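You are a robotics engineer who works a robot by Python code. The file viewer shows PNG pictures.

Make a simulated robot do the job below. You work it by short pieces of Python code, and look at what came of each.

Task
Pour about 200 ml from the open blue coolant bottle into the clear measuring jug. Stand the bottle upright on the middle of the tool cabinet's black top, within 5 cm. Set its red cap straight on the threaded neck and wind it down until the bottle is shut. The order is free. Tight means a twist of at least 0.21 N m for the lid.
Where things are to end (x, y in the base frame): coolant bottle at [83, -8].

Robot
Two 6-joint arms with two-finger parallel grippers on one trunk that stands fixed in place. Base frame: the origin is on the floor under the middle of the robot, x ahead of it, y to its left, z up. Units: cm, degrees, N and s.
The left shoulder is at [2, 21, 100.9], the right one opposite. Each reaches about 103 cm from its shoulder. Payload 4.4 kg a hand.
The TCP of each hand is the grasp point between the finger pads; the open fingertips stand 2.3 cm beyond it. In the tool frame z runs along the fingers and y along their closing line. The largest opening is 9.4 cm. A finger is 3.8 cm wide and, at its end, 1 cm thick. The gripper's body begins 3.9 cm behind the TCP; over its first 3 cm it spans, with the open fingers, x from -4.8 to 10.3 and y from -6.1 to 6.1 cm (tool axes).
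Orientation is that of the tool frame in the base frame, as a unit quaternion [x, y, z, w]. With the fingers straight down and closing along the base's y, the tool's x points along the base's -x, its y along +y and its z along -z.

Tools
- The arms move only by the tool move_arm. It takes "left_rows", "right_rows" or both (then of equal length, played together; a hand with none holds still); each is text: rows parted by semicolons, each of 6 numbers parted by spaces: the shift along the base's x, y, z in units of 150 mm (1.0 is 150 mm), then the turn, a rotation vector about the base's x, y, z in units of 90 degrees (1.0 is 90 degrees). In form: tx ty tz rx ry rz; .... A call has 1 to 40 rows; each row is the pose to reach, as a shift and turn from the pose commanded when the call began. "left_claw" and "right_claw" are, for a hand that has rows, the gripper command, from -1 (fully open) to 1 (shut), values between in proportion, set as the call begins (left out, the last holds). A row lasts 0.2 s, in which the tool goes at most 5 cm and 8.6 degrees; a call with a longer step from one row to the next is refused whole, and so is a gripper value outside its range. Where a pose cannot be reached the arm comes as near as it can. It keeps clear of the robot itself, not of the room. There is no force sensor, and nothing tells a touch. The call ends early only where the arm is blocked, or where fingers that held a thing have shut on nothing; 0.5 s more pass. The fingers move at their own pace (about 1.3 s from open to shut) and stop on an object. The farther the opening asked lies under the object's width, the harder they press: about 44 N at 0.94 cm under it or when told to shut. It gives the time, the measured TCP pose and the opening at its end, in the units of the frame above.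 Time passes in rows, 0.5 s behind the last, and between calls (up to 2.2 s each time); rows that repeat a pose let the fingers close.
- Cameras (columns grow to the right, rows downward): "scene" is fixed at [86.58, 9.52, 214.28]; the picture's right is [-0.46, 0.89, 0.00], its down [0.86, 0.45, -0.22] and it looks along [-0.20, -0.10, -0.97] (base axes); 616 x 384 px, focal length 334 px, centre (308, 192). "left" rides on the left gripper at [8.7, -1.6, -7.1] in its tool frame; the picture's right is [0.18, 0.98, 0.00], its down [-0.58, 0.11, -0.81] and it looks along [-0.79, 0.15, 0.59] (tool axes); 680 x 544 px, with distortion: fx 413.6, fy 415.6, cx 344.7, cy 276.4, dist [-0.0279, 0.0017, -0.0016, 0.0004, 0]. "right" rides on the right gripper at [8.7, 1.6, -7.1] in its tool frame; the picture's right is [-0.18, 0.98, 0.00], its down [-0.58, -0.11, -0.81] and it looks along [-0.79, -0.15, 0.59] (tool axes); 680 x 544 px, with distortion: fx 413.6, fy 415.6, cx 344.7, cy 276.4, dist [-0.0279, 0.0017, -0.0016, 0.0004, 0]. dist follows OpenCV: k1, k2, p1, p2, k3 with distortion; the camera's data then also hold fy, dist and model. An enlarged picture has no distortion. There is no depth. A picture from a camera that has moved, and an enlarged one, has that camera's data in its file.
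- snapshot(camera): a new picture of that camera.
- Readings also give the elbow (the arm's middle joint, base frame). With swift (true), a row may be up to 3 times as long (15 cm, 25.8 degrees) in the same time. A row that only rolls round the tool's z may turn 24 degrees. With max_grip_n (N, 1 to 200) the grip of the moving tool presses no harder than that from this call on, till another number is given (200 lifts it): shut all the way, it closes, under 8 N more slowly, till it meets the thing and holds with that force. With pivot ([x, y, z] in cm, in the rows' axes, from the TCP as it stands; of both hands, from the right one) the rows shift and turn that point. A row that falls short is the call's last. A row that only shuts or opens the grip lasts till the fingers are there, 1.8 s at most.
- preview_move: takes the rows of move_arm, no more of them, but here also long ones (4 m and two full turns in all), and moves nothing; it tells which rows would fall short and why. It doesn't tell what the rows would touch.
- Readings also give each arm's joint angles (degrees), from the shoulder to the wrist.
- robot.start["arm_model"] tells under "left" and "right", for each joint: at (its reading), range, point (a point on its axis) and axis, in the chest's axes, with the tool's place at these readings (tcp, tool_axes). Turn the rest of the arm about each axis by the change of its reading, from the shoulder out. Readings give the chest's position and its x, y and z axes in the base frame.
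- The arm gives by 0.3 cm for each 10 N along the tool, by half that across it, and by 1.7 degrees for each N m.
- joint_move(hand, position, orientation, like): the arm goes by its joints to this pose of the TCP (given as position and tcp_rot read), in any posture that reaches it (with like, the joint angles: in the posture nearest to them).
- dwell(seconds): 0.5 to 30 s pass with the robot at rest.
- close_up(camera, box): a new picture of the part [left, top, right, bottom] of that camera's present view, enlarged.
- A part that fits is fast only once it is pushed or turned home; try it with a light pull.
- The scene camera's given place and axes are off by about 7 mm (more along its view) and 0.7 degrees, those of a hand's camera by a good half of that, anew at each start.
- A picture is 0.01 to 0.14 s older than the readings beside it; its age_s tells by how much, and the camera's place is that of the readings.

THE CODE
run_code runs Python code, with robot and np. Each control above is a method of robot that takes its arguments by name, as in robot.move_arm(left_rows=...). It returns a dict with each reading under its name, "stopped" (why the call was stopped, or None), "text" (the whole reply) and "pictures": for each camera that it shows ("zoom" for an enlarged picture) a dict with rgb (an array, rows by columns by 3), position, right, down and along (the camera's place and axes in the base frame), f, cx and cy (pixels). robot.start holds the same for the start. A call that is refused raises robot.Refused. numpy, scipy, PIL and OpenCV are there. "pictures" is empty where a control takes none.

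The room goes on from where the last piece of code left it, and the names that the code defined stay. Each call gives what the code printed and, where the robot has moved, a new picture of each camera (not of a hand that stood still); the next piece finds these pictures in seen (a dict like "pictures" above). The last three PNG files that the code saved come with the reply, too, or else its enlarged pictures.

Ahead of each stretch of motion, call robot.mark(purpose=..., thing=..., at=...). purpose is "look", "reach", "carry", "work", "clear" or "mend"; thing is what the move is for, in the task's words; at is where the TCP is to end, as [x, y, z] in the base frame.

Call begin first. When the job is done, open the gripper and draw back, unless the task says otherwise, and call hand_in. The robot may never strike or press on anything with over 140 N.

Request:
begin()

```text
The code runs in /workdir/runs/start0.
t: 0.0
left_position: [48.49, 21.77, 141.47]
left_tcp_rot: [-0.001, 1.0, 0.0, 0.0]
left_gripper_width: 9.4
left_joint angles: [-30.3, 11.9, 0.0, 72.2, -17.9, 105.6, 26.9]
left_elbow: [13.56, 29.94, 145.53]
right_position: [48.26, -22.06, 140.88]
right_tcp_rot: [0.0, 1.0, 0.0, 0.0]
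right_gripper_width: 9.39
right_joint angles: [-29.9, 11.3, 0.0, 73.7, -17.9, 104.6, 26.8]
right_elbow: [13.29, -30.45, 145.28]
chest position: [0.04, 0.07, 100.82]
chest axes: [[1.0, 0.0, 0.0], [0.0, 1.0, 0.0], [0.0, 0.0, 1.0]]
at 0 s; pictures: scene, right, left
```

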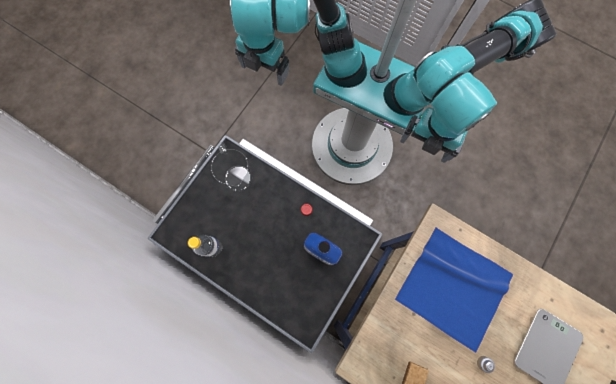

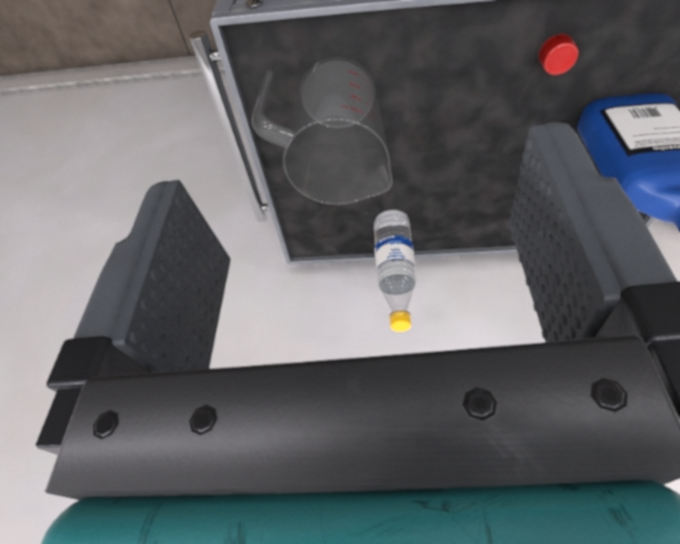

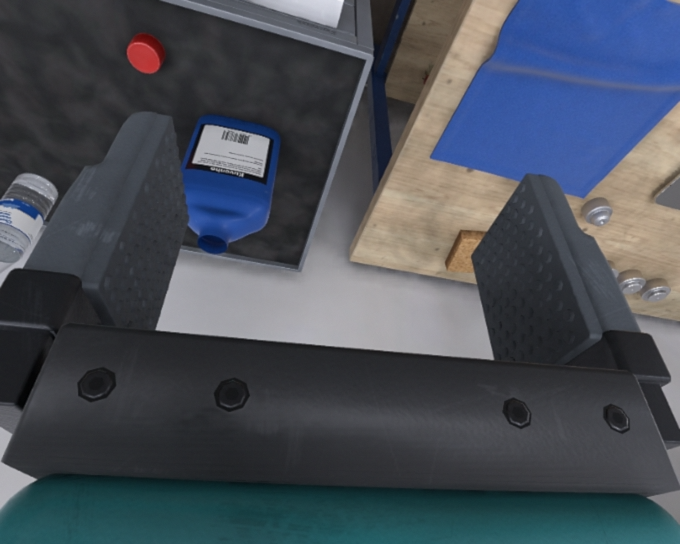

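```python
import numpy as np, cv2
from PIL import Image
S=robot.start
print(S.keys())
print(S['arm_model'])
for k,p in S['pictures'].items():
    print(k,{a:(b if a!='rgb' else b.shape) for a,b in p.items()})
z=robot.close_up(camera='scene',box=[140,120,400,360]); Z0=z['pictures']['zoom']; print({a:(b if a!='rgb' else b.shape) for a,b in Z0.items()})
z=robot.close_up(camera='scene',box=[285,195,365,275]); Z1=z['pictures']['zoom']
z=robot.close_up(camera='scene',box=[195,135,265,205]); Z2=z['pictures']['zoom']
```

```text
dict_keys(['stopped', 'text', 't', 'left_position', 'left_tcp_rot', 'left_gripper_width', 'left_joint angles', 'left_elbow', 'right_position', 'right_tcp_rot', 'right_gripper_width', 'right_joint angles', 'right_elbow', 'chest position', 'chest axes', 'pictures', 'arm_model'])
{'left': {'at': [-30.29, 11.86, 0.0, 72.2, -17.86, 105.56, 26.91], 'range': [[-129.0, 129.0], [-84.0, 118.0], [0.0, 0.0], [2.0, 147.0], [-164.0, 164.0], [-115.0, 115.0], [-172.0, 172.0]], 'point': [[2.0, 14.84, -16.77], [2.0, 20.96, 0.0], [4.49, 24.3, 13.39], [13.76, 29.91, 44.55], [23.58, 26.35, 51.5], [48.41, 21.67, 58.28], [48.41, 21.66, 51.28]], 'axis': [[0.0, 0.3429, 0.9394], [0.5043, 0.8112, -0.2961], [0.0, 0.0, 0.0], [0.5043, 0.8112, -0.2961], [-0.8589, 0.4357, -0.2692], [0.4526, 0.8917, -0.0007], [-0.0006, 0.0011, 1.0]], 'slides': [False, False, False, False, False, False, False], 'tcp': [48.42, 21.65, 40.58], 'tool_axes': [[-1.0, 0.0, -0.0006], [0.0, 1.0, -0.0011], [0.0006, -0.0011, -1.0]]}, 'right': {'at': [-29.87, 11.26, 0.0, 73.7, -17.9, 104.64, 26.77], 'range': [[-129.0, 129.0], [-84.0, 118.0], [0.0, 0.0], [2.0, 147.0], [-164.0, 164.0], [-115.0, 115.0], [-172.0, 172.0]], 'point': [[2.0, -14.84, -16.77], [2.0, -20.96, 0.0], [4.37, -24.4, 13.39], [13.4, -30.26, 44.57],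 [23.33, -26.66, 51.35], [48.27, -21.99, 57.71], [48.27, -21.99, 50.71]], 'axis': [[0.0, 0.3429, -0.9394], [-0.4981, 0.8146, 0.2973], [0.0, 0.0, 0.0], [-0.4981, 0.8146, 0.2973], [0.8638, 0.4359, 0.2527], [-0.4505, 0.8928, -0.0001], [0.0, -0.0001, -1.0]], 'slides': [False, False, False, False, False, False, False], 'tcp': [48.27, -21.99, 40.01], 'tool_axes': [[-1.0, -0.0001, 0.0], [-0.0001, 1.0, -0.0001], [0.0, -0.0001, -1.0]]}}
scene {'position': array([ 86.58,   9.52, 214.28]), 'right': array([-0.4644,  0.8856,  0.    ]), 'down': array([ 0.8633,  0.4527, -0.2232]), 'along': array([-0.1976, -0.1036, -0.9748]), 'f': 333.8, 'cx': 308.0, 'cy': 192.0, 'age_s': 0.09, 'rgb': (384, 616, 3)}
right {'position': array([ 39.57, -20.36, 147.94]), 'right': array([1.854e-01, 9.826e-01, 2.000e-04]), 'down': array([ 0.5821, -0.1101,  0.8057]), 'along': array([ 0.7918, -0.1494, -0.5924]), 'f': 413.6, 'cx': 344.7, 'cy': 276.4, 'fy': 415.6, 'dist': array([-0.0279,  0.0017, -0.0016,  0.0004,  0.    ]), 'model': 'radial', 'age_s': 0.029, 'rgb': (544, 680, 3)}
left {'position': array([ 39.71,  19.95, 148.71]), 'right': array([-0.1834,  0.983 , -0.0024]), 'down': array([0.5804, 0.1103, 0.8068]), 'along': array([ 0.7934,  0.1466, -0.5908]), 'f': 413.6, 'cx': 344.7, 'cy': 276.4, 'fy': 415.6, 'dist': array([-0.0279,  0.0017, -0.0016,  0.0004,  0.    ]), 'model': 'radial', 'age_s': 0.024, 'rgb': (544, 680, 3)}
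{'position': array([ 86.58,   9.52, 214.28]), 'right': array([-0.4644,  0.8856,  0.    ]), 'down': array([ 0.8633,  0.4527, -0.2232]), 'along': array([-0.1976, -0.1036, -0.9748]), 'f': 534.1, 'cx': 368.8, 'cy': 115.2, 'age_s': 0.09, 'rgb': (384, 616, 3)}
at 0 s; pictures: 002_zoom.png, 003_zoom.png, 004_zoom.png
```

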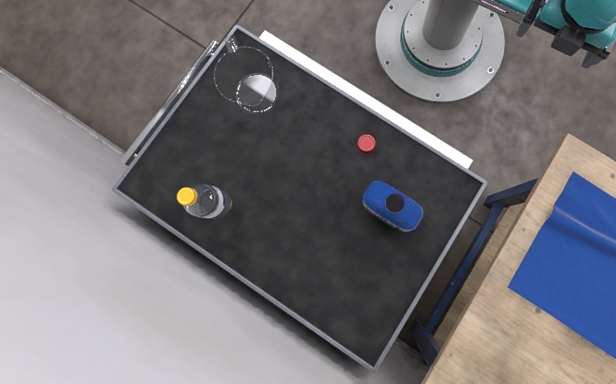

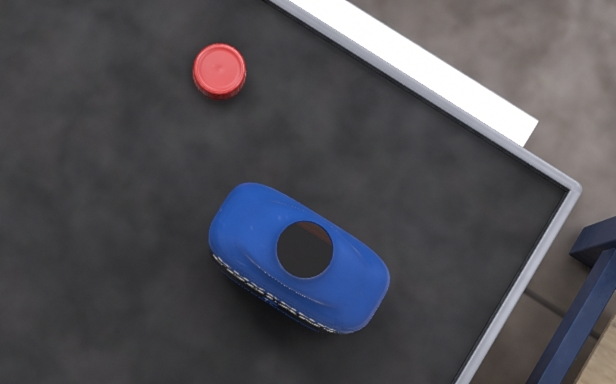

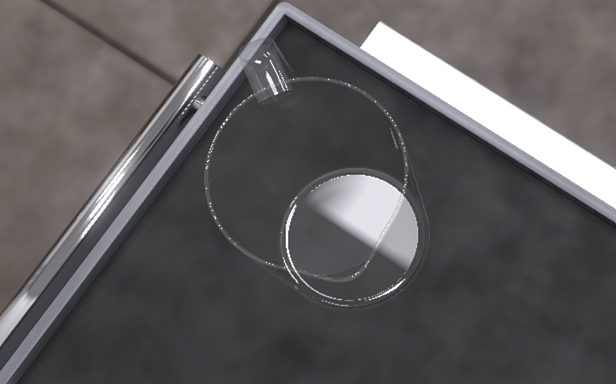

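```python
ZL=robot.close_up(camera='left',box=[140,100,330,270])['pictures']['zoom']
ZR=robot.close_up(camera='right',box=[230,45,420,215])['pictures']['zoom']
ZR2=robot.close_up(camera='right',box=[490,20,680,240])['pictures']['zoom']
for z in (Z1,Z2,ZL,ZR,ZR2): print({a:(b if a!='rgb' else b.shape) for a,b in z.items()})
```

```text
{'position': array([ 86.58,   9.52, 214.28]), 'right': array([-0.4644,  0.8856,  0.    ]), 'down': array([ 0.8633,  0.4527, -0.2232]), 'along': array([-0.1976, -0.1036, -0.9748]), 'f': 1602.4, 'cx': 226.4, 'cy': -14.4, 'age_s': 0.09, 'rgb': (384, 616, 3)}
{'position': array([ 86.58,   9.52, 214.28]), 'right': array([-0.4644,  0.8856,  0.    ]), 'down': array([ 0.8633,  0.4527, -0.2232]), 'along': array([-0.1976, -0.1036, -0.9748]), 'f': 1831.3, 'cx': 735.9, 'cy': 312.7, 'age_s': 0.09, 'rgb': (384, 616, 3)}
{'position': array([ 39.71,  19.95, 148.71]), 'right': array([-0.1834,  0.983 , -0.0024]), 'down': array([0.5804, 0.1103, 0.8068]), 'along': array([ 0.7934,  0.1466, -0.5908]), 'f': 1319.4, 'cx': 693.6, 'cy': 565.1, 'age_s': 0.024, 'rgb': (545, 680, 3)}
{'position': array([ 39.57, -20.36, 147.94]), 'right': array([1.854e-01, 9.826e-01, 2.000e-04]), 'down': array([ 0.5821, -0.1101,  0.8057]), 'along': array([ 0.7918, -0.1494, -0.5924]), 'f': 1318.8, 'cx': 403.7, 'cy': 740.0, 'age_s': 0.029, 'rgb': (545, 680, 3)}
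{'position': array([ 39.57, -20.36, 147.94]), 'right': array([1.854e-01, 9.826e-01, 2.000e-04]), 'down': array([ 0.5821, -0.1101,  0.8057]), 'along': array([ 0.7918, -0.1494, -0.5924]), 'f': 1002.5, 'cx': -187.7, 'cy': 633.0, 'age_s': 0.029, 'rgb': (545, 680, 3)}
at 0 s; pictures: 005_zoom.png, 006_zoom.png, 007_zoom.png
```

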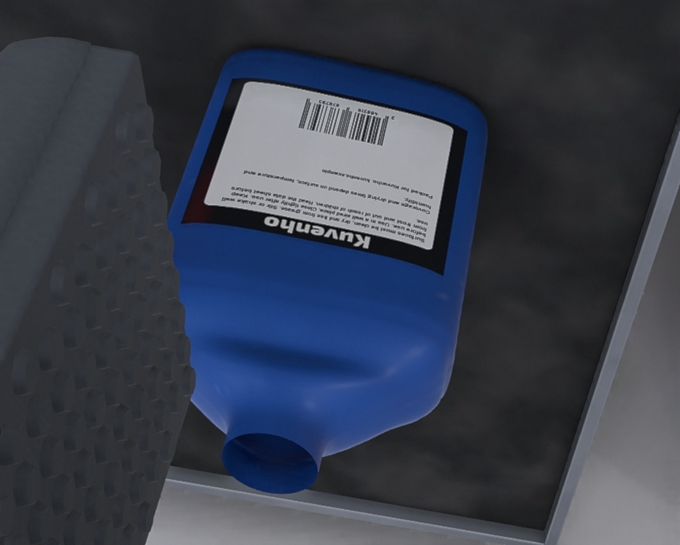

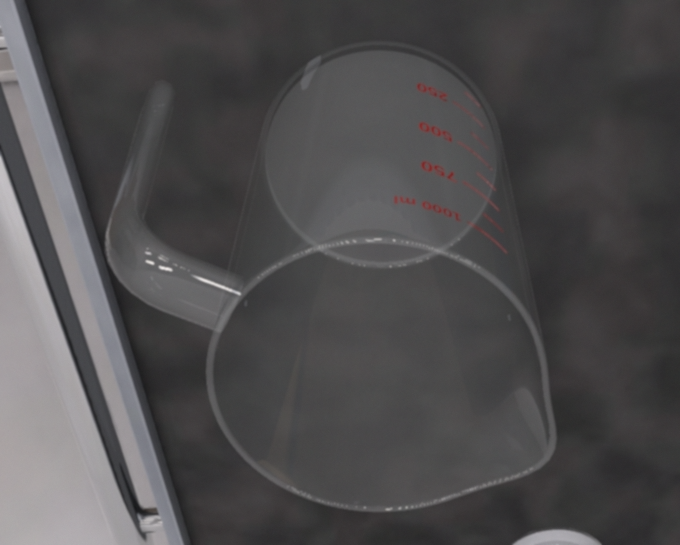

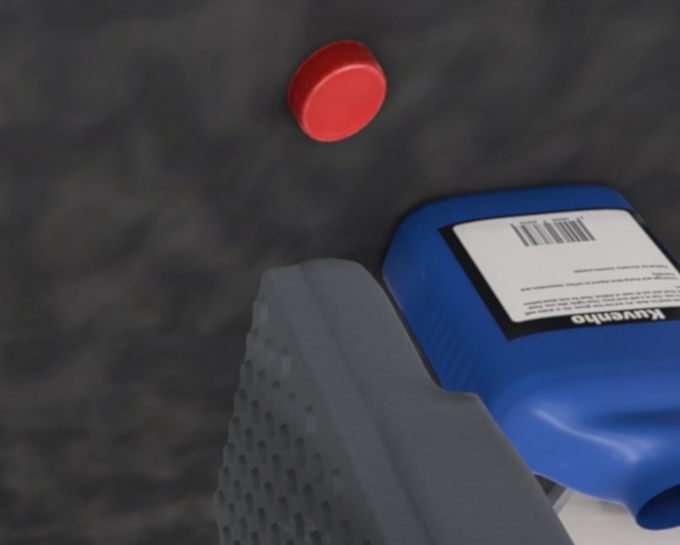

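```python
from scipy.spatial.transform import Rotation as Rot
from scipy.optimize import least_squares
np.set_printoptions(precision=2,suppress=True,linewidth=160)
def ray(p,u,v):
    fy=p.get('fy',p['f'])
    if p.get('dist') is not None:
        K=np.array([[p['f'],0,p['cx']],[0,fy,p['cy']],[0,0,1]])
        x,y=cv2.undistortPoints(np.array([[[u,v]]],float),K,np.array(p['dist']))[0,0]
    else:
        x=(u-p['cx'])/p['f']; y=(v-p['cy'])/fy
    d=p['along']+x*p['right']+y*p['down']
    return np.array(p['position'],float),d/np.linalg.norm(d)
def proj(p,X):
    X=np.atleast_2d(X)-p['position']
    z=X@p['along']; x=X@p['right']/z; y=X@p['down']/z
    if p.get('dist') is not None:
        k1,k2,p1,p2,k3=p['dist']; r2=x*x+y*y; k=1+k1*r2+k2*r2*r2
        x,y=x*k+2*p1*x*y+p2*(r2+2*x*x), y*k+p1*(r2+2*y*y)+2*p2*x*y
    return np.stack([p['f']*x+p['cx'],p.get('fy',p['f'])*y+p['cy']],1)
def tri(*obs):
    A=np.zeros((3,3));b=np.zeros(3);rs=[]
    for p,u,v in obs:
        o,d=ray(p,u,v);M=np.eye(3)-np.outer(d,d);A+=M;b+=M@o;rs.append((o,M))
    X=np.linalg.solve(A,b)
    return X,np.array([np.linalg.norm(M@(X-o)) for o,M in rs])
def onz(p,u,v,z):
    o,d=ray(p,u,v);return o+d*(z-o[2])/d[2]
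P=S['pictures'];PS,PL,PR=P['scene'],P['left'],P['right']
print('cap top',tri((Z1,219.5,68),(ZR2,343.5,101),(PL,144.5,57)))
print('neck top',tri((Z1,305,249.5),(ZL,270.5,463)))
print('corner near left', tri((Z1,580,186),(PL,373,54)))
print('corner far left', tri((Z0,374,369),(ZL,553,545),(PL,302,271)))
print('corner near right', tri((Z2,283,2),(PR,211,19)))
print('corner far right', tri((Z0,113,189),(PR,288,263)))
print('jug base', tri((Z2,352,237),(ZR,381,157)))
print('jug rim', tri((Z2,306,177),(ZR,377,375)))
print('jug spout', tri((Z2,358,277),(ZR,549,458)))
print('water cap', tri((Z0,186,195),(PR,400.5,324)))
ZLc=robot.close_up(camera='left',box=[95,10,205,100])['pictures']['zoom']
ZRc=robot.close_up(camera='right',box=[505,10,615,100])['pictures']['zoom']
ZSb=robot.close_up(camera='scene',box=[295,220,352,277])['pictures']['zoom']
```

```text
cap top (array([68.38,  0.19, 97.84]), array([0.7 , 0.61, 0.1 ]))
neck top (array([ 79.09,  11.1 , 116.85]), array([0.2, 0.2]))
corner near left (array([63.87, 27.5 , 95.8 ]), array([0.44, 0.44]))
corner far left (array([109.27,  23.25,  96.61]), array([0.65, 0.18, 0.49]))
corner near right (array([ 57.41, -40.52,  95.07]), array([0.73, 0.73]))
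corner far right (array([103.6 , -44.92,  95.22]), array([0.58, 0.58]))
jug base (array([ 69.6 , -27.72,  94.92]), array([0.82, 0.82]))
jug rim (array([ 69.74, -27.65, 109.08]), array([0.68, 0.68]))
jug spout (array([ 73.75, -21.67, 110.19]), array([0.47, 0.47]))
water cap (array([ 95.22, -22.72, 116.68]), array([0.56, 0.56]))
at 0 s; pictures: 008_zoom.png, 009_zoom.png, 010_zoom.png
```

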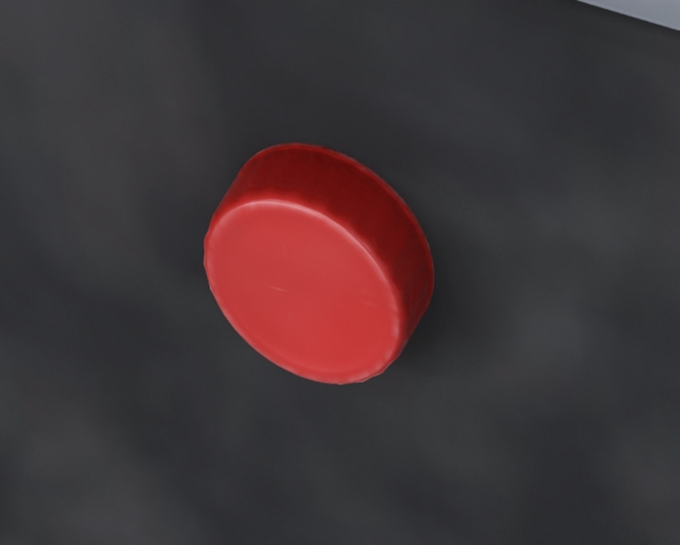

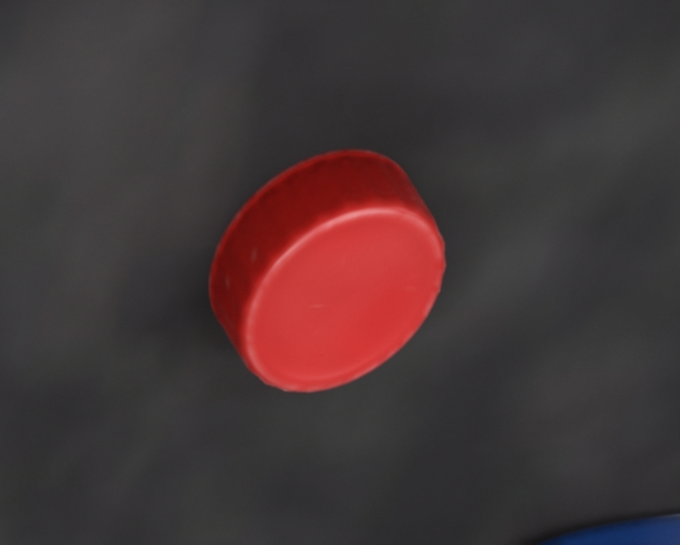

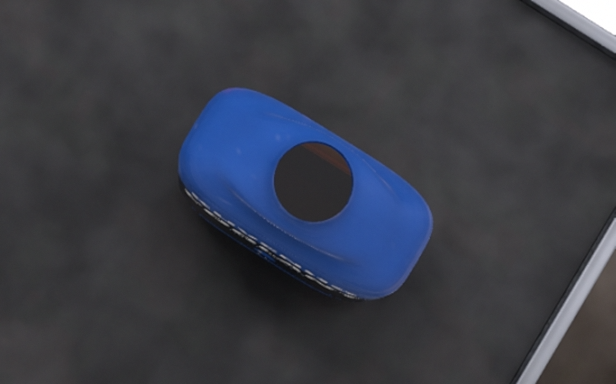

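```python
def zoom(cam,u,v,h):
    W,H=(616,384) if cam=='scene' else (680,544)
    w=h*W/H
    l,t,r,b=max(0,u-w),max(0,v-h),min(W,u+w),min(H,v+h)
    return robot.close_up(camera=cam,box=[int(l),int(t),int(r),int(b)])['pictures']['zoom']
def grid(img,step=50):
    im=img.copy()
    for x in range(0,im.shape[1],step):
        cv2.line(im,(x,0),(x,8),(255,255,0),1);cv2.putText(im,str(x),(x+2,18),0,0.35,(255,255,0),1)
    for y in range(0,im.shape[0],step):
        cv2.line(im,(0,y),(8,y),(255,255,0),1);cv2.putText(im,str(y),(10,y+4),0,0.35,(255,255,0),1)
    return im
CS=[zoom('scene',382,234,32),zoom('scene',311,349,32),zoom('scene',225,137,32),zoom('scene',150,238,32)]
CL=[zoom('left',368,56,45),zoom('left',300,268,45)]
CR=[zoom('right',215,45,45),zoom('right',289,260,45)]
Image.fromarray(np.vstack([np.hstack([CS[0]['rgb'],CS[1]['rgb']]),np.hstack([CS[2]['rgb'],CS[3]['rgb']])])).save('cs.png')
Image.fromarray(np.hstack([CL[0]['rgb'],CL[1]['rgb']])).save('cl.png')
Image.fromarray(np.hstack([CR[0]['rgb'],CR[1]['rgb']])).save('cr.png')
```

```text
at 0 s; pictures: cs.png, cl.png, cr.png
```

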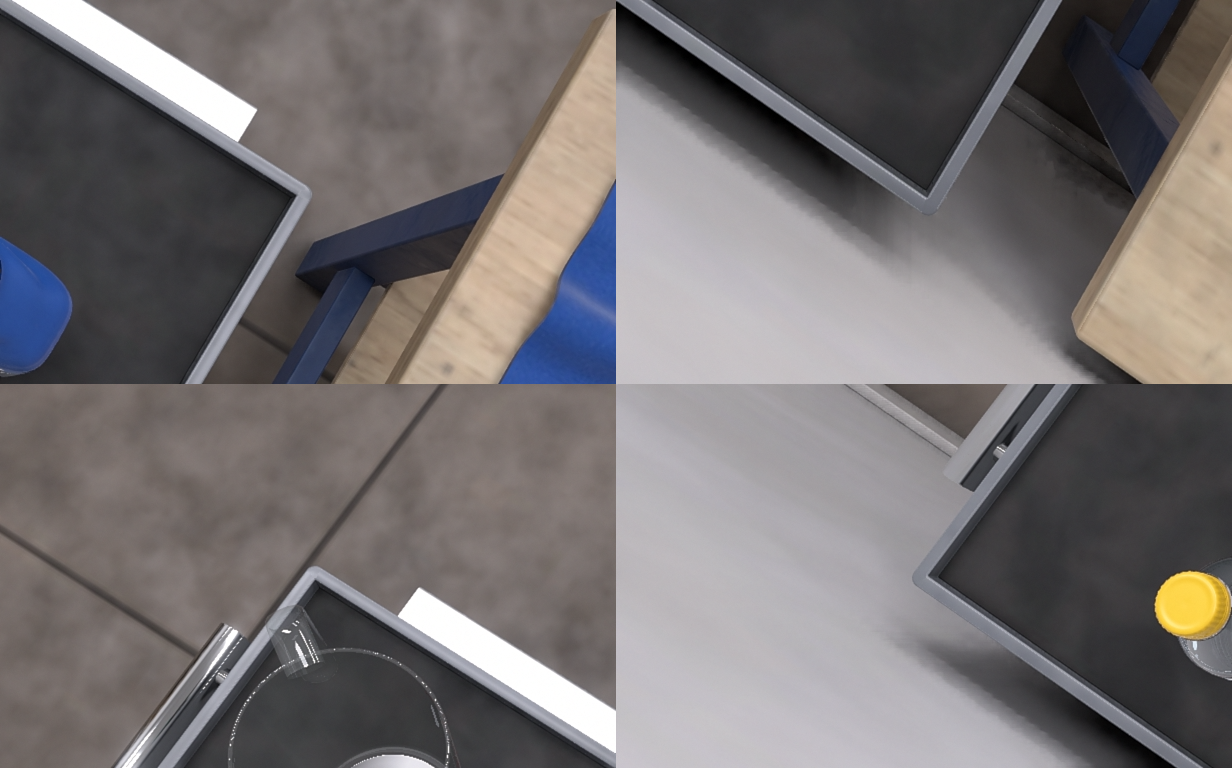

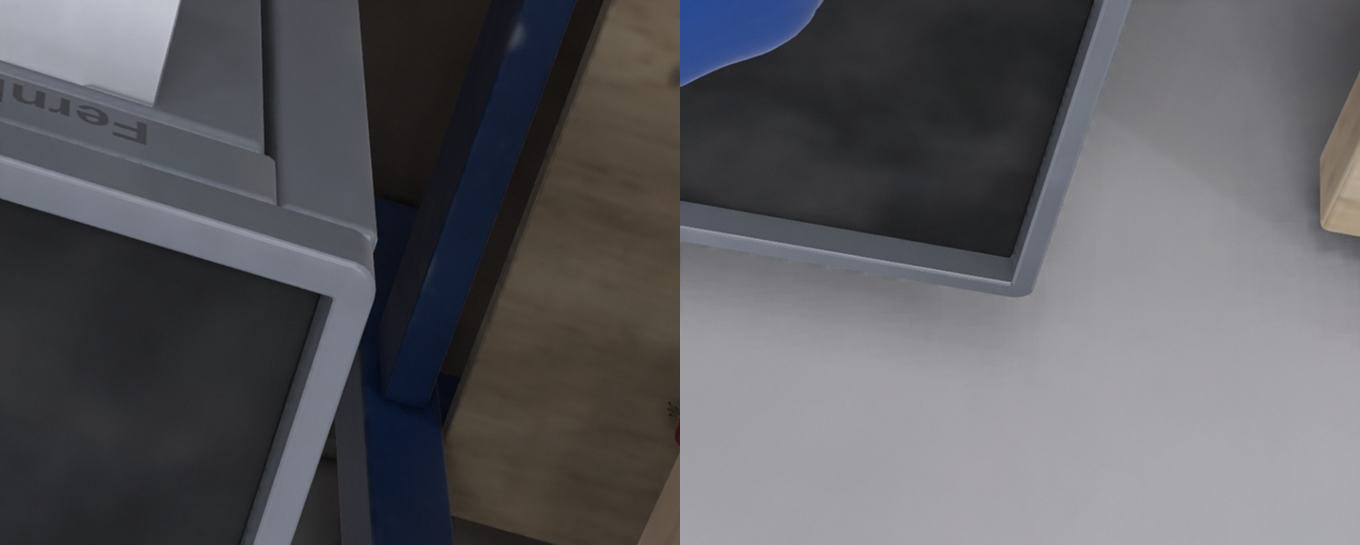

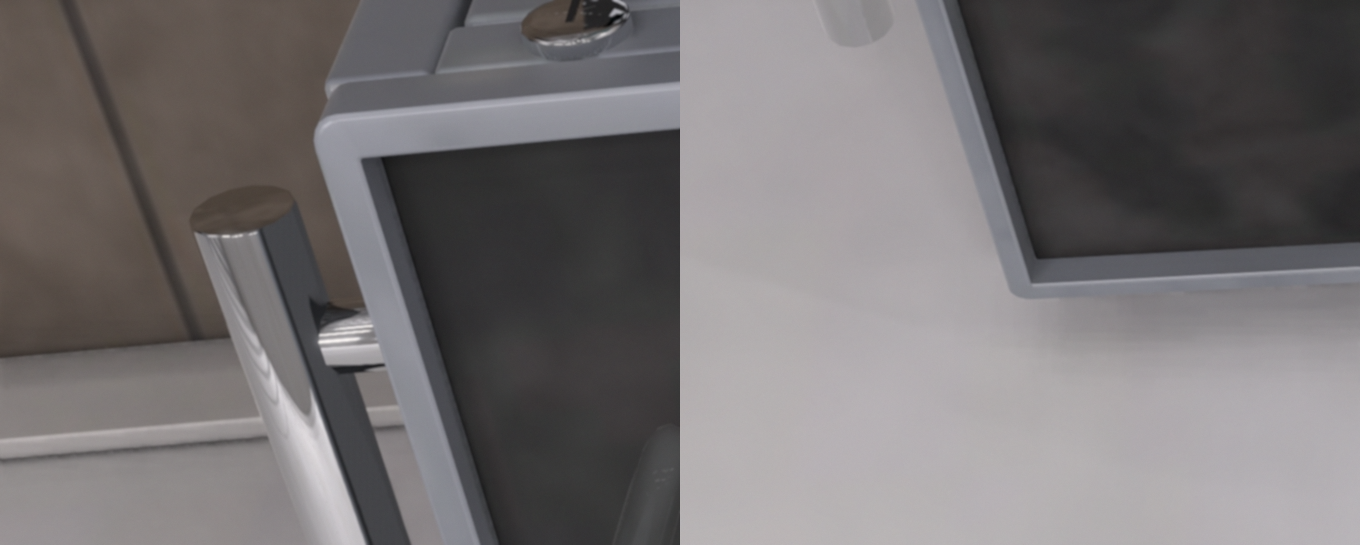

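```python
CAL={'scene':np.zeros(6),'left':np.zeros(6),'right':np.zeros(6)}
def fix(p,cam,c=None):
    c=CAL[cam] if c is None else c
    B=np.stack([p['right'],p['down'],p['along']],1)
    U,_,Vt=np.linalg.svd(B);B=U@Vt
    B2=B@Rot.from_rotvec(np.radians(c[3:])).as_matrix()
    q=dict(p);q['position']=np.array(p['position'])+B@c[:3];q['right'],q['down'],q['along']=B2.T
    return q
obs=[('NL','scene',CS[0],297,195),('FL','scene',CS[1],311,196),('NR','scene',CS[2],316,196),('FR','scene',CS[3],314,192),
('NL','left',CL[0],333,297),('FL','left',CL[1],332,283),('NR','right',CR[0],361,158),('FR','right',CR[1],351,282),
('FLb','left',CL[1],330,257),('FRb','right',CR[1],357,259),
('cap','scene',Z1,219.5,68.5),('cap','left',ZLc,303,290),('cap','right',ZRc,344,298),
('neck','scene',ZSb,313.5,181.5),('neck','left',ZL,270.5,463),
('spout','scene',Z2,357,277),('spout','right',ZR,549,458),
('wcap','scene',CS[3],1188-616,603-384),('wcap','right',PR,400.7,325.5)]
names=['cap','neck','spout','wcap']
def unpack(x):
    cal={'scene':x[0:6],'left':x[6:12],'right':x[12:18]}
    cx,cy,z,a,b,th,h=x[18:25]
    e1=np.array([np.cos(th),np.sin(th),0]);e2=np.array([-np.sin(th),np.cos(th),0]);c=np.array([cx,cy,z])
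    pts={'NL':c-a*e1+b*e2,'FL':c+a*e1+b*e2,'NR':c-a*e1-b*e2,'FR':c+a*e1-b*e2}
    pts['FLb']=pts['FL']-[0,0,h];pts['FRb']=pts['FR']-[0,0,h]
    for i,n in enumerate(names):pts[n]=x[25+3*i:28+3*i]
    return cal,pts
def res(x):
    cal,pts=unpack(x);r=[]
    for n,cam,p,u,v in obs:
        r+=list((proj(fix(p,cam,cal[cam]),pts[n])[0]-[u,v])/p['f']/(0.0007 if n not in('spout','wcap') else 0.002))
    r+=list(x[0:3]/[.4,.4,.8])+list(x[3:6]/.45)+list(x[6:9]/.25)+list(x[9:12]/.25)+list(x[12:15]/.25)+list(x[15:18]/.25)
    r+=[(x[18]-83)/.5,(x[19]+8)/.5]
    return np.array(r)
x0=np.r_[np.zeros(18),83,-8,96,22,33,-0.09,1,68,0,97,79,11,117,74,-22,110,95,-22,116]
sol=least_squares(res,x0);cal,pts=unpack(sol.x);print(sol.cost,cal,sol.x[18:25]);print(pts);print(sol.fun)
cov=np.linalg.inv(sol.jac.T@sol.jac);print(np.sqrt(np.diag(cov)))
CAL={k:v.copy() for k,v in cal.items()}
```

```text
7.447754865038936 {'scene': array([0.21, 0.03, 0.18, 0.13, 0.4 , 0.3 ]), 'left': array([-0.02, -0.  ,  0.24,  0.14,  0.04,  0.03]), 'right': array([-0.1 ,  0.05, -0.21, -0.36,  0.  , -0.28])} [83.01 -8.07 96.97 22.19 33.22 -0.1   1.06]
{'NL': array([64.16, 27.15, 96.97]), 'FL': array([108.32,  22.83,  96.97]), 'NR': array([ 57.69, -38.98,  96.97]), 'FR': array([101.85, -43.3 ,  96.97]), 'FLb': array([108.32,  22.83,  95.91]), 'FRb': array([101.85, -43.3 ,  95.91]), 'cap': array([68.09,  0.43, 98.29]), 'neck': array([ 78.52,  11.5 , 117.19]), 'spout': array([ 73.22, -21.36, 110.91]), 'wcap': array([ 94.59, -22.26, 117.55])}
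[-0.33  0.37  0.13  0.02 -0.32  0.1   0.1  -0.32  0.04  0.08 -1.21 -0.64 -0.12 -0.29  1.2   0.88  1.16  0.22 -0.79 -0.2   0.47 -0.25  0.05  0.18 -0.21 -0.06
  0.1   0.08 -0.06 -0.02 -0.58 -0.16  0.25 -0.12  0.29  0.12 -0.19  0.09  0.53  0.06  0.23  0.3   0.89  0.67 -0.07 -0.01  0.95  0.55  0.18  0.12 -0.41  0.18
 -0.83 -1.43  0.   -1.13  0.01 -0.15]
[0.3  0.32 0.48 0.17 0.15 0.16 0.21 0.21 0.18 0.16 0.17 0.17 0.21 0.21 0.18 0.15 0.17 0.16 0.29 0.22 0.47 0.15 0.23 0.   0.07 0.22 0.2  0.43 0.25 0.2  0.31
 0.3  0.24 0.41 0.38 0.27 0.37]
at 0 s; pictures: none, as the robot has not moved
```

```python
fS=lambda p:fix(p,'scene');fL=lambda p:fix(p,'left');fR=lambda p:fix(p,'right')
def circ(c,r,n=72,R=np.eye(3)):
    a=np.linspace(0,2*np.pi,n+1);return np.array(c)+(np.stack([r*np.cos(a),r*np.sin(a),0*a],1))@R.T
def draw(p,curves,col=(0,255,0),sc=1,img=None):
    im=cv2.resize(p['rgb'],None,fx=sc,fy=sc,interpolation=cv2.INTER_CUBIC) if img is None else img
    for c in curves:
        uv=proj(p,c)*sc
        cv2.polylines(im,[np.round(uv*16).astype(np.int32)],False,col,1,cv2.LINE_AA,4)
    return im
# rectify top views
def ortho(p,c,z,half,ppc=40):
    n=int(2*half*ppc);g=(np.arange(n)+.5)/ppc-half
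    # image up=+x, left=+y
    X=c[0]-g[:,None]+0*g[None,:];Y=c[1]-g[None,:]+0*g[:,None]
    uv=proj(p,np.stack([X.ravel(),Y.ravel(),np.full(n*n,z)],1)).reshape(n,n,2).astype(np.float32)
    return cv2.remap(p['rgb'],uv[...,0],uv[...,1],cv2.INTER_CUBIC)
q=fS(ZSb);im=q['rgb'].astype(int)
m=((im[...,2]-im[...,0])>40).astype(np.uint8)
cs,_=cv2.findContours(m,cv2.RETR_EXTERNAL,cv2.CHAIN_APPROX_NONE);c=max(cs,key=cv2.contourArea)[:,0]
W=np.array([onz(q,u,v,111) for u,v in c]);print(cv2.minAreaRect(W[:,:2].astype(np.float32)))
print('neck d',np.linalg.norm(onz(q,273,181,117.2)-onz(q,355,181,117.2)))
print('neck d L',np.linalg.norm(onz(fL(ZL),221,455,117.2)-onz(fL(ZL),320,469,117.2)))
def rrect(c,a,b,r,yaw,n=8):
    P=[]
    for k,(sx,sy) in enumerate([(1,1),(-1,1),(-1,-1),(1,-1)]):
        for t in np.linspace(k*np.pi/2,(k+1)*np.pi/2,n):P.append([sx*(a-r)+r*np.cos(t),sy*(b-r)+r*np.sin(t),0])
    P.append(P[0]);return np.array(c)+Rot.from_euler('z',yaw,degrees=True).apply(P)
cur=[rrect([78.52,11.5,z],3.2,6.2,1.6,-4.5) for z in(96,100,105,110,113)]+[circ([78.52,11.5,z],1.8) for z in (117.2,115.2)]
a=draw(fL(ZL),cur);b=draw(fR(ZR2),cur)
Image.fromarray(np.hstack([a,b])).save('a.png')
cur=[circ([68.09,.43,z],2.0) for z in (98.2,96.3)]
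Image.fromarray(np.hstack([draw(fL(ZLc),cur),draw(fR(ZRc),cur)])).save('b.png')
print('jug base', tri((fS(Z2),352,237),(fR(ZR),381,157)))
print('jug rim', tri((fS(Z2),306,177),(fR(ZR),377,375)))
cur=[circ([69.0,-27.3,96.3],4.6),circ([69.0,-27.3,110.6],6.0)]
a=draw(fR(ZR),cur);b=draw(fS(Z2),cur,sc=545/384)
Image.fromarray(np.hstack([a,b[:545]])).save('c.png')
```

```text
((78.6336441040039, 11.434431076049805), (11.783754348754883, 5.993937015533447), 85.51524353027344)
neck d 3.4955040575065492
neck d L 3.481017337480022
jug base (array([ 69.02, -27.22,  96.05]), array([0.13, 0.13]))
jug rim (array([ 69.15, -27.16, 109.96]), array([0.09, 0.09]))
at 0 s; pictures: a.png, b.png, c.png
```

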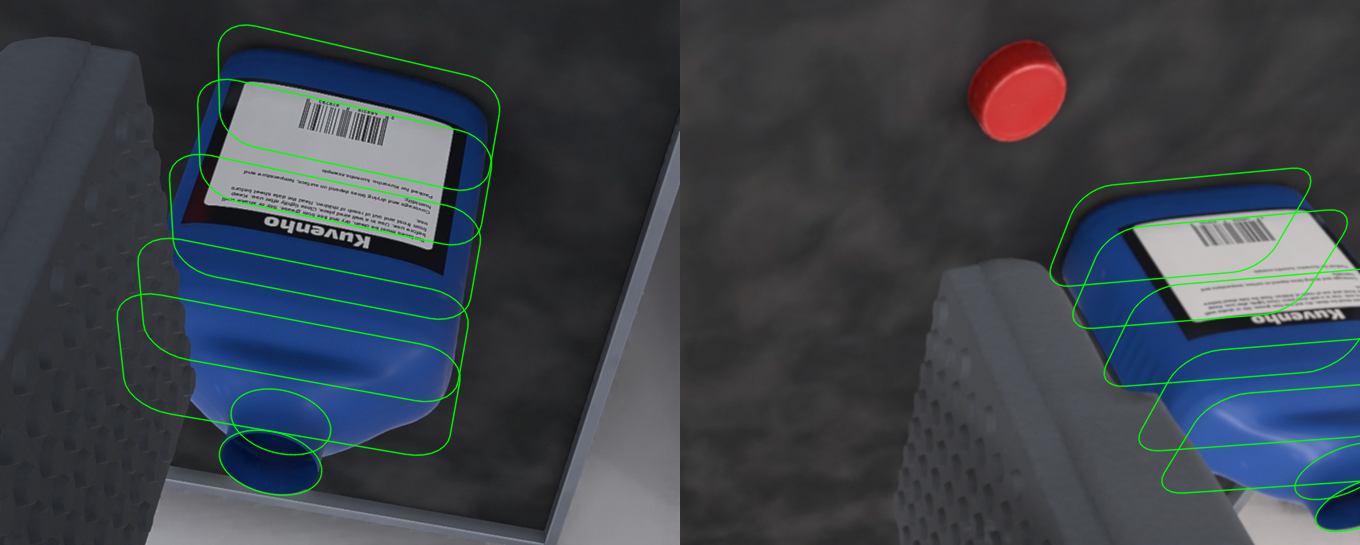

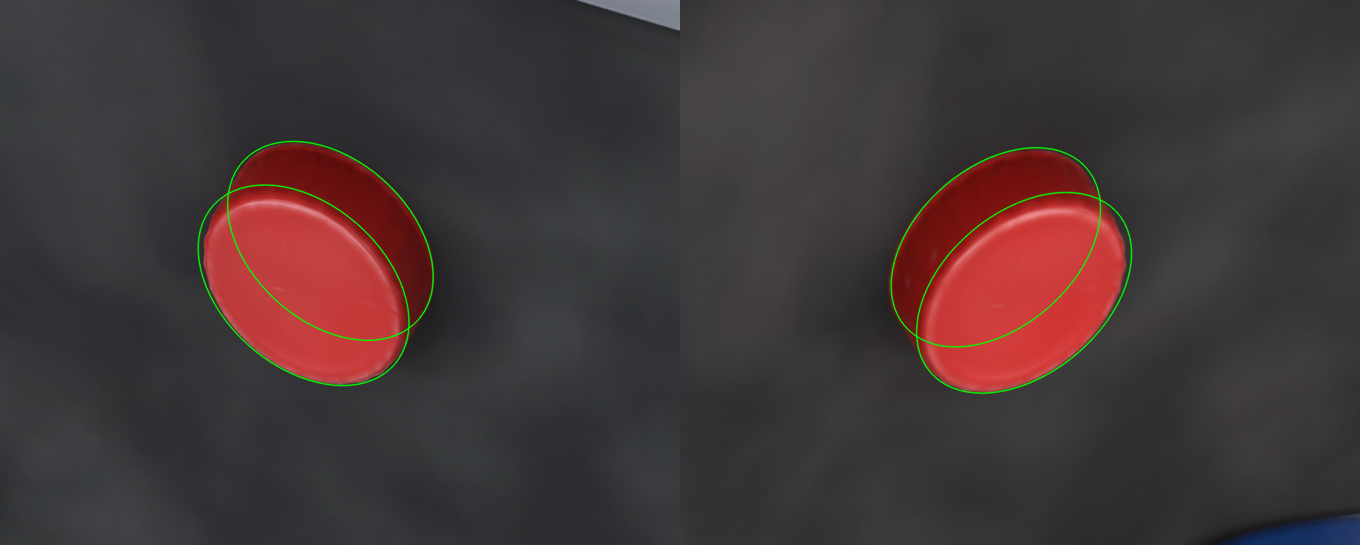

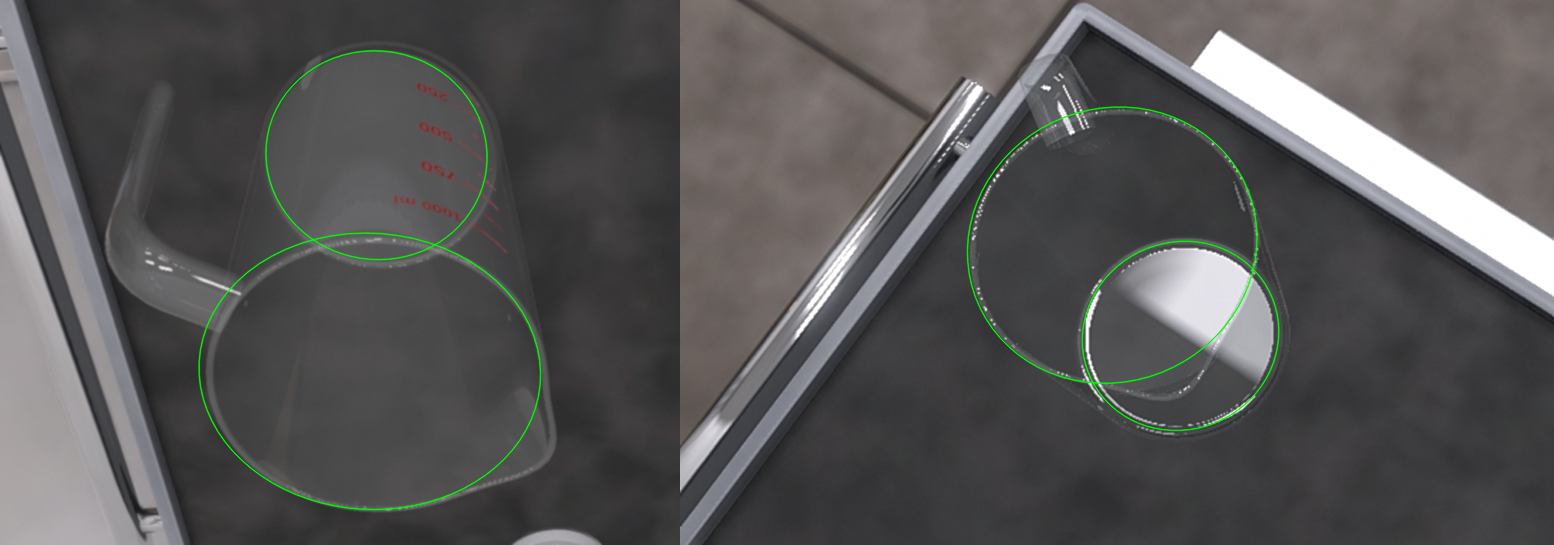

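```python
def gam(im,g=0.5,k=1.0):return (255*np.clip(k*im/255.,0,1)**g).astype(np.uint8)
a=cv2.resize(gam(ZSb['rgb'][120:245,250:380],0.6,1.5),None,fx=5,fy=5,interpolation=cv2.INTER_CUBIC)
zz=zoom('left',212,236,40)
b=cv2.resize(gam(zz['rgb'],0.6,1.5),(780,625))
Image.fromarray(np.hstack([a,b])).save('a.png')
ZJ=zoom('right',345,105,50)
Image.fromarray(cv2.resize(gam(ZJ['rgb'],0.9,2.0),None,fx=1.6,fy=1.6,interpolation=cv2.INTER_CUBIC)).save('b.png')
ZB=zoom('left',230,186,75)
Image.fromarray(cv2.resize(gam(ZB['rgb'],0.8,1.3),None,fx=1.6,fy=1.6,interpolation=cv2.INTER_CUBIC)).save('c.png')
```

```text
at 0 s; pictures: a.png, b.png, c.png
```

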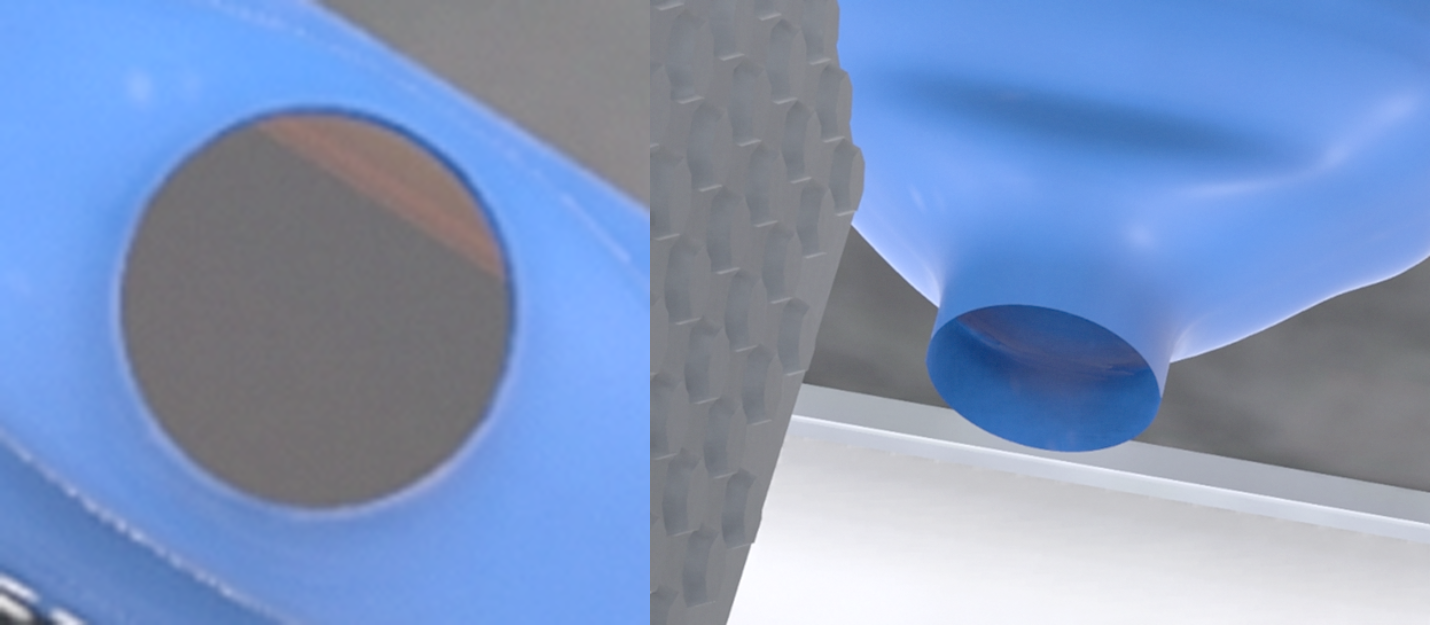

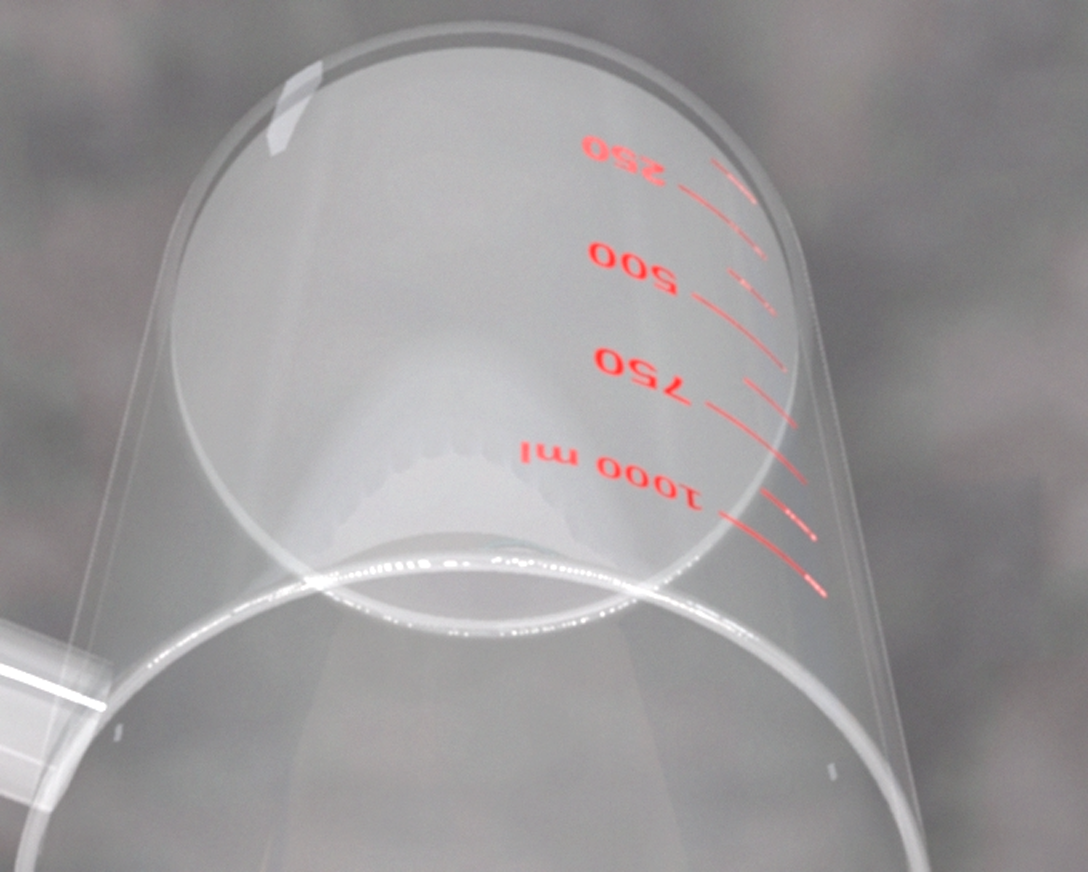

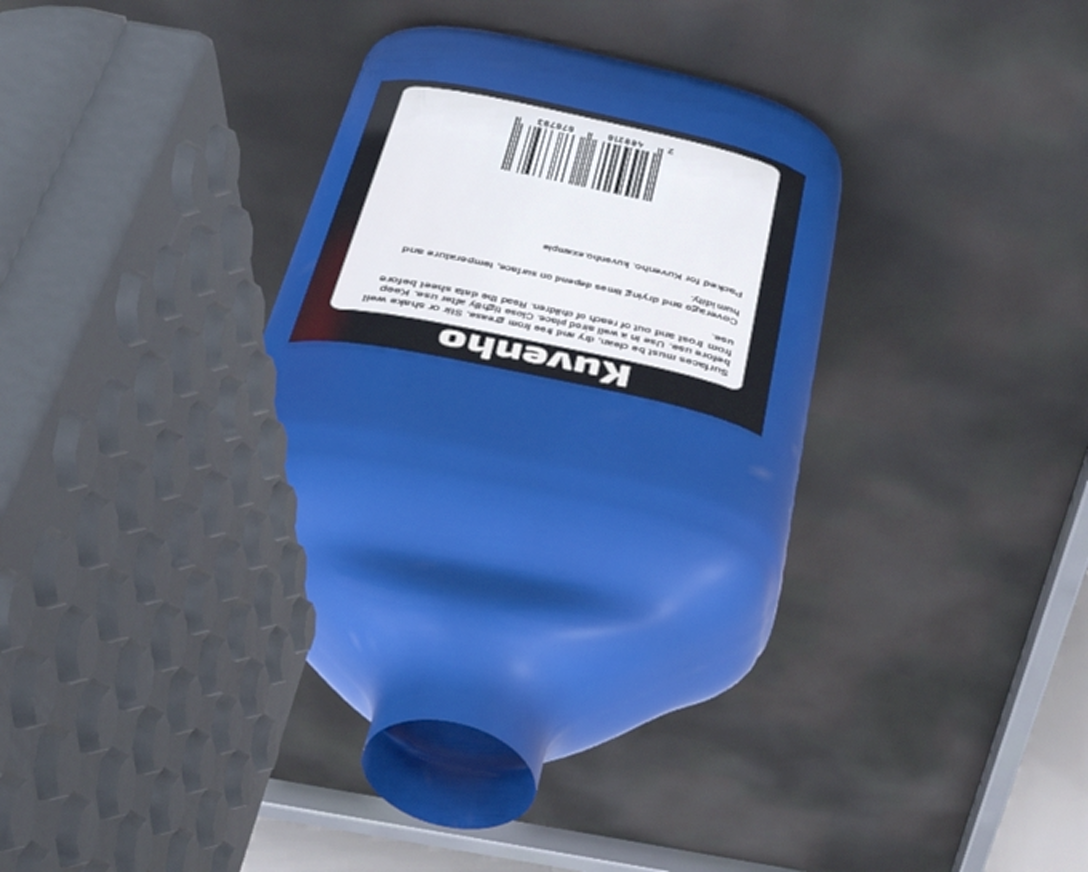

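```python
AM=S['arm_model'];CH=np.array(S['chest position'])
def fk(h,q,full=False):
    m=AM[h];R=np.eye(3);t=np.zeros(3);pts=[];axs=[]
    for i in range(7):
        p=np.array(m['point'][i]);a=np.array(m['axis'][i])
        pts.append(R@p+t+CH);axs.append(R@a)
        if np.linalg.norm(a)>0:
            Ri=Rot.from_rotvec(a/np.linalg.norm(a)*np.radians(q[i]-m['at'][i])).as_matrix()
            t=R@(p-Ri@p)+t;R=R@Ri
    P=R@np.array(m['tcp'])+t+CH;O=R@np.array(m['tool_axes']).T
    return (P,O,np.array(pts),np.array(axs)) if full else (P,O)
IDX=[0,1,3,4,5,6]
def ik(h,P,O,q0):
    rg=np.array(AM[h]['range'])[IDX]
    def f(x):
        q=np.zeros(7);q[IDX]=x;p,o=fk(h,q)
        return np.r_[p-P,np.degrees(Rot.from_matrix(o@O.T).as_rotvec())*.5]
    s=least_squares(f,np.clip(np.array(q0,float)[IDX],rg[:,0]+.01,rg[:,1]-.01),bounds=(rg[:,0],rg[:,1]))
    q=np.zeros(7);q[IDX]=s.x;return q,np.linalg.norm(s.fun)
def Rz(a):return Rot.from_euler('z',a,degrees=True).as_matrix()
def Rx(a):return Rot.from_euler('x',a,degrees=True).as_matrix()
def Ry(a):return Rot.from_euler('y',a,degrees=True).as_matrix()
DOWN=np.diag([-1.,1,-1])
SIDE=np.array([[0,0,1],[-1,0,0],[0,-1,0]],float).T  # x up, y -> -x, z -> -y
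print(np.linalg.det(SIDE))
qL=np.array(S['left_joint angles']);qR=np.array(S['right_joint angles'])
for pit in (0,10,20):
    q,e=ik('left',[78.7,14,105],Rz(-4.5)@Rx(pit)@SIDE,qL);print('grasp',pit,q,e);print(fk('left',q,True)[2][3:])
for xy in ([83,-8],[80,-9],[76,-9],[73,-9]):
    q,e=ik('right',[*xy,118],DOWN,qR);print('cap',xy,q,e)
q,e=ik('right',[68.1,.4,98.7],DOWN,qR);print(q,e)
print('bench corner',tri((fS(CS[1]),1079-616,335),(fL(CL[1]),1324-680,229)))
a=robot.close_up(camera='scene',box=[200,0,380,112])['pictures']['zoom'];HR=a
b=robot.close_up(camera='scene',box=[370,0,570,170])['pictures']['zoom'];HL=b
Image.fromarray(np.vstack([cv2.resize(gam(a['rgb'],.8),None,fx=1.6,fy=1.6),cv2.resize(gam(b['rgb'],.8),None,fx=1.6,fy=1.6)])).save('a.png')
```

```text
1.0
grasp 0 [ 4.33 61.52  0.   42.13 68.4  93.68 75.68] 3.8156785869911506e-10
[[ 44.97  30.5  117.27]
 [ 57.42  31.8  118.06]
 [ 80.09  31.65 105.  ]
 [ 79.54  24.67 105.  ]]
grasp 10 [ 2.63 59.76  0.   42.29 59.13 90.57 77.49] 3.236321892628941e-14
[[ 44.45  29.73 118.95]
 [ 56.89  30.8  120.19]
 [ 80.07  31.38 108.07]
 [ 79.53  24.5  106.86]]
grasp 20 [ 0.65 58.19  0.   42.75 49.69 87.65 79.69] 4.16568985634774e-14
[[ 43.93  28.74 120.54]
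 [ 56.35  29.48 122.16]
 [ 80.01  30.58 111.05]
 [ 79.49  24.02 108.66]]
cap [83, -8] [-21.44  66.19   0.    14.91 -20.12 101.94  17.1 ] 3.7094872046662126
cap [80, -9] [-21.35  65.47   0.    14.81 -19.7  105.16  16.84] 1.2393864335762166
cap [76, -9] [-22.32  53.01   0.    40.87 -18.53  93.81  22.34] 4.37569044313406e-12
cap [73, -9] [-23.21  46.53   0.    53.94 -18.38  87.84  25.25] 4.279585839338474e-13
[-26.34  49.84   0.    81.86 -20.94  59.25  38.86] 2.105259980449914e-12
bench corner (array([112.2 ,  34.62,  89.88]), array([0., 0.]))
at 0 s; pictures: a.png
```

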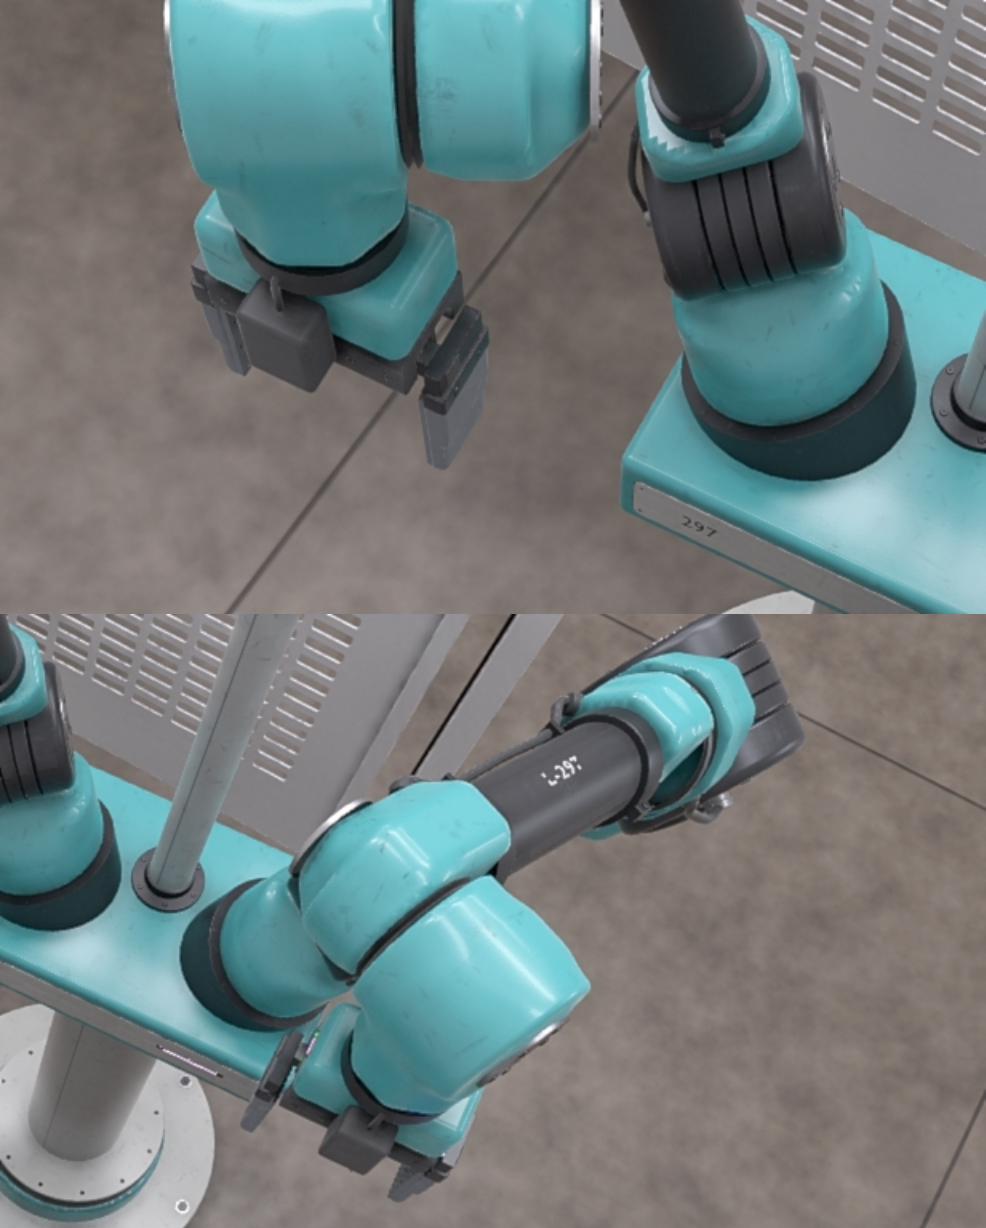

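```python
def pose(r,h):return np.array(r[h+'_position'],float),Rot.from_quat(r[h+'_tcp_rot']).as_matrix()
def fingers(P,O,w):
    out=[]
    for s in(1,-1):
        y=s*w/2
        out.append(P+np.array([[1.9,y,-3.9],[1.9,y,2.3],[-1.9,y,2.3],[-1.9,y,-3.9]])@O.T)
        out.append(P+np.array([[1.9,y,2.3],[1.9,y+s,2.3],[-1.9,y+s,2.3],[-1.9,y,2.3]])@O.T)
    return out
for h,p in(('right',PR),('left',PL)):
    P_,O_=pose(S,h);q=fix(p,h);q['rgb']=gam(q['rgb'],.7)
    print(h,O_.T@(p['position']-P_),O_.T@p['right'],O_.T@p['down'],O_.T@p['along'])
    Image.fromarray(draw(q,fingers(P_,O_,9.4),sc=2)).save(h+'.png')
```

```text
right [ 8.69  1.7  -7.06] [-0.19  0.98 -0.  ] [-0.58 -0.11 -0.81] [-0.79 -0.15  0.59]
left [ 8.78 -1.8  -7.24] [0.18 0.98 0.  ] [-0.58  0.11 -0.81] [-0.79  0.15  0.59]
at 0 s; pictures: right.png, left.png
```

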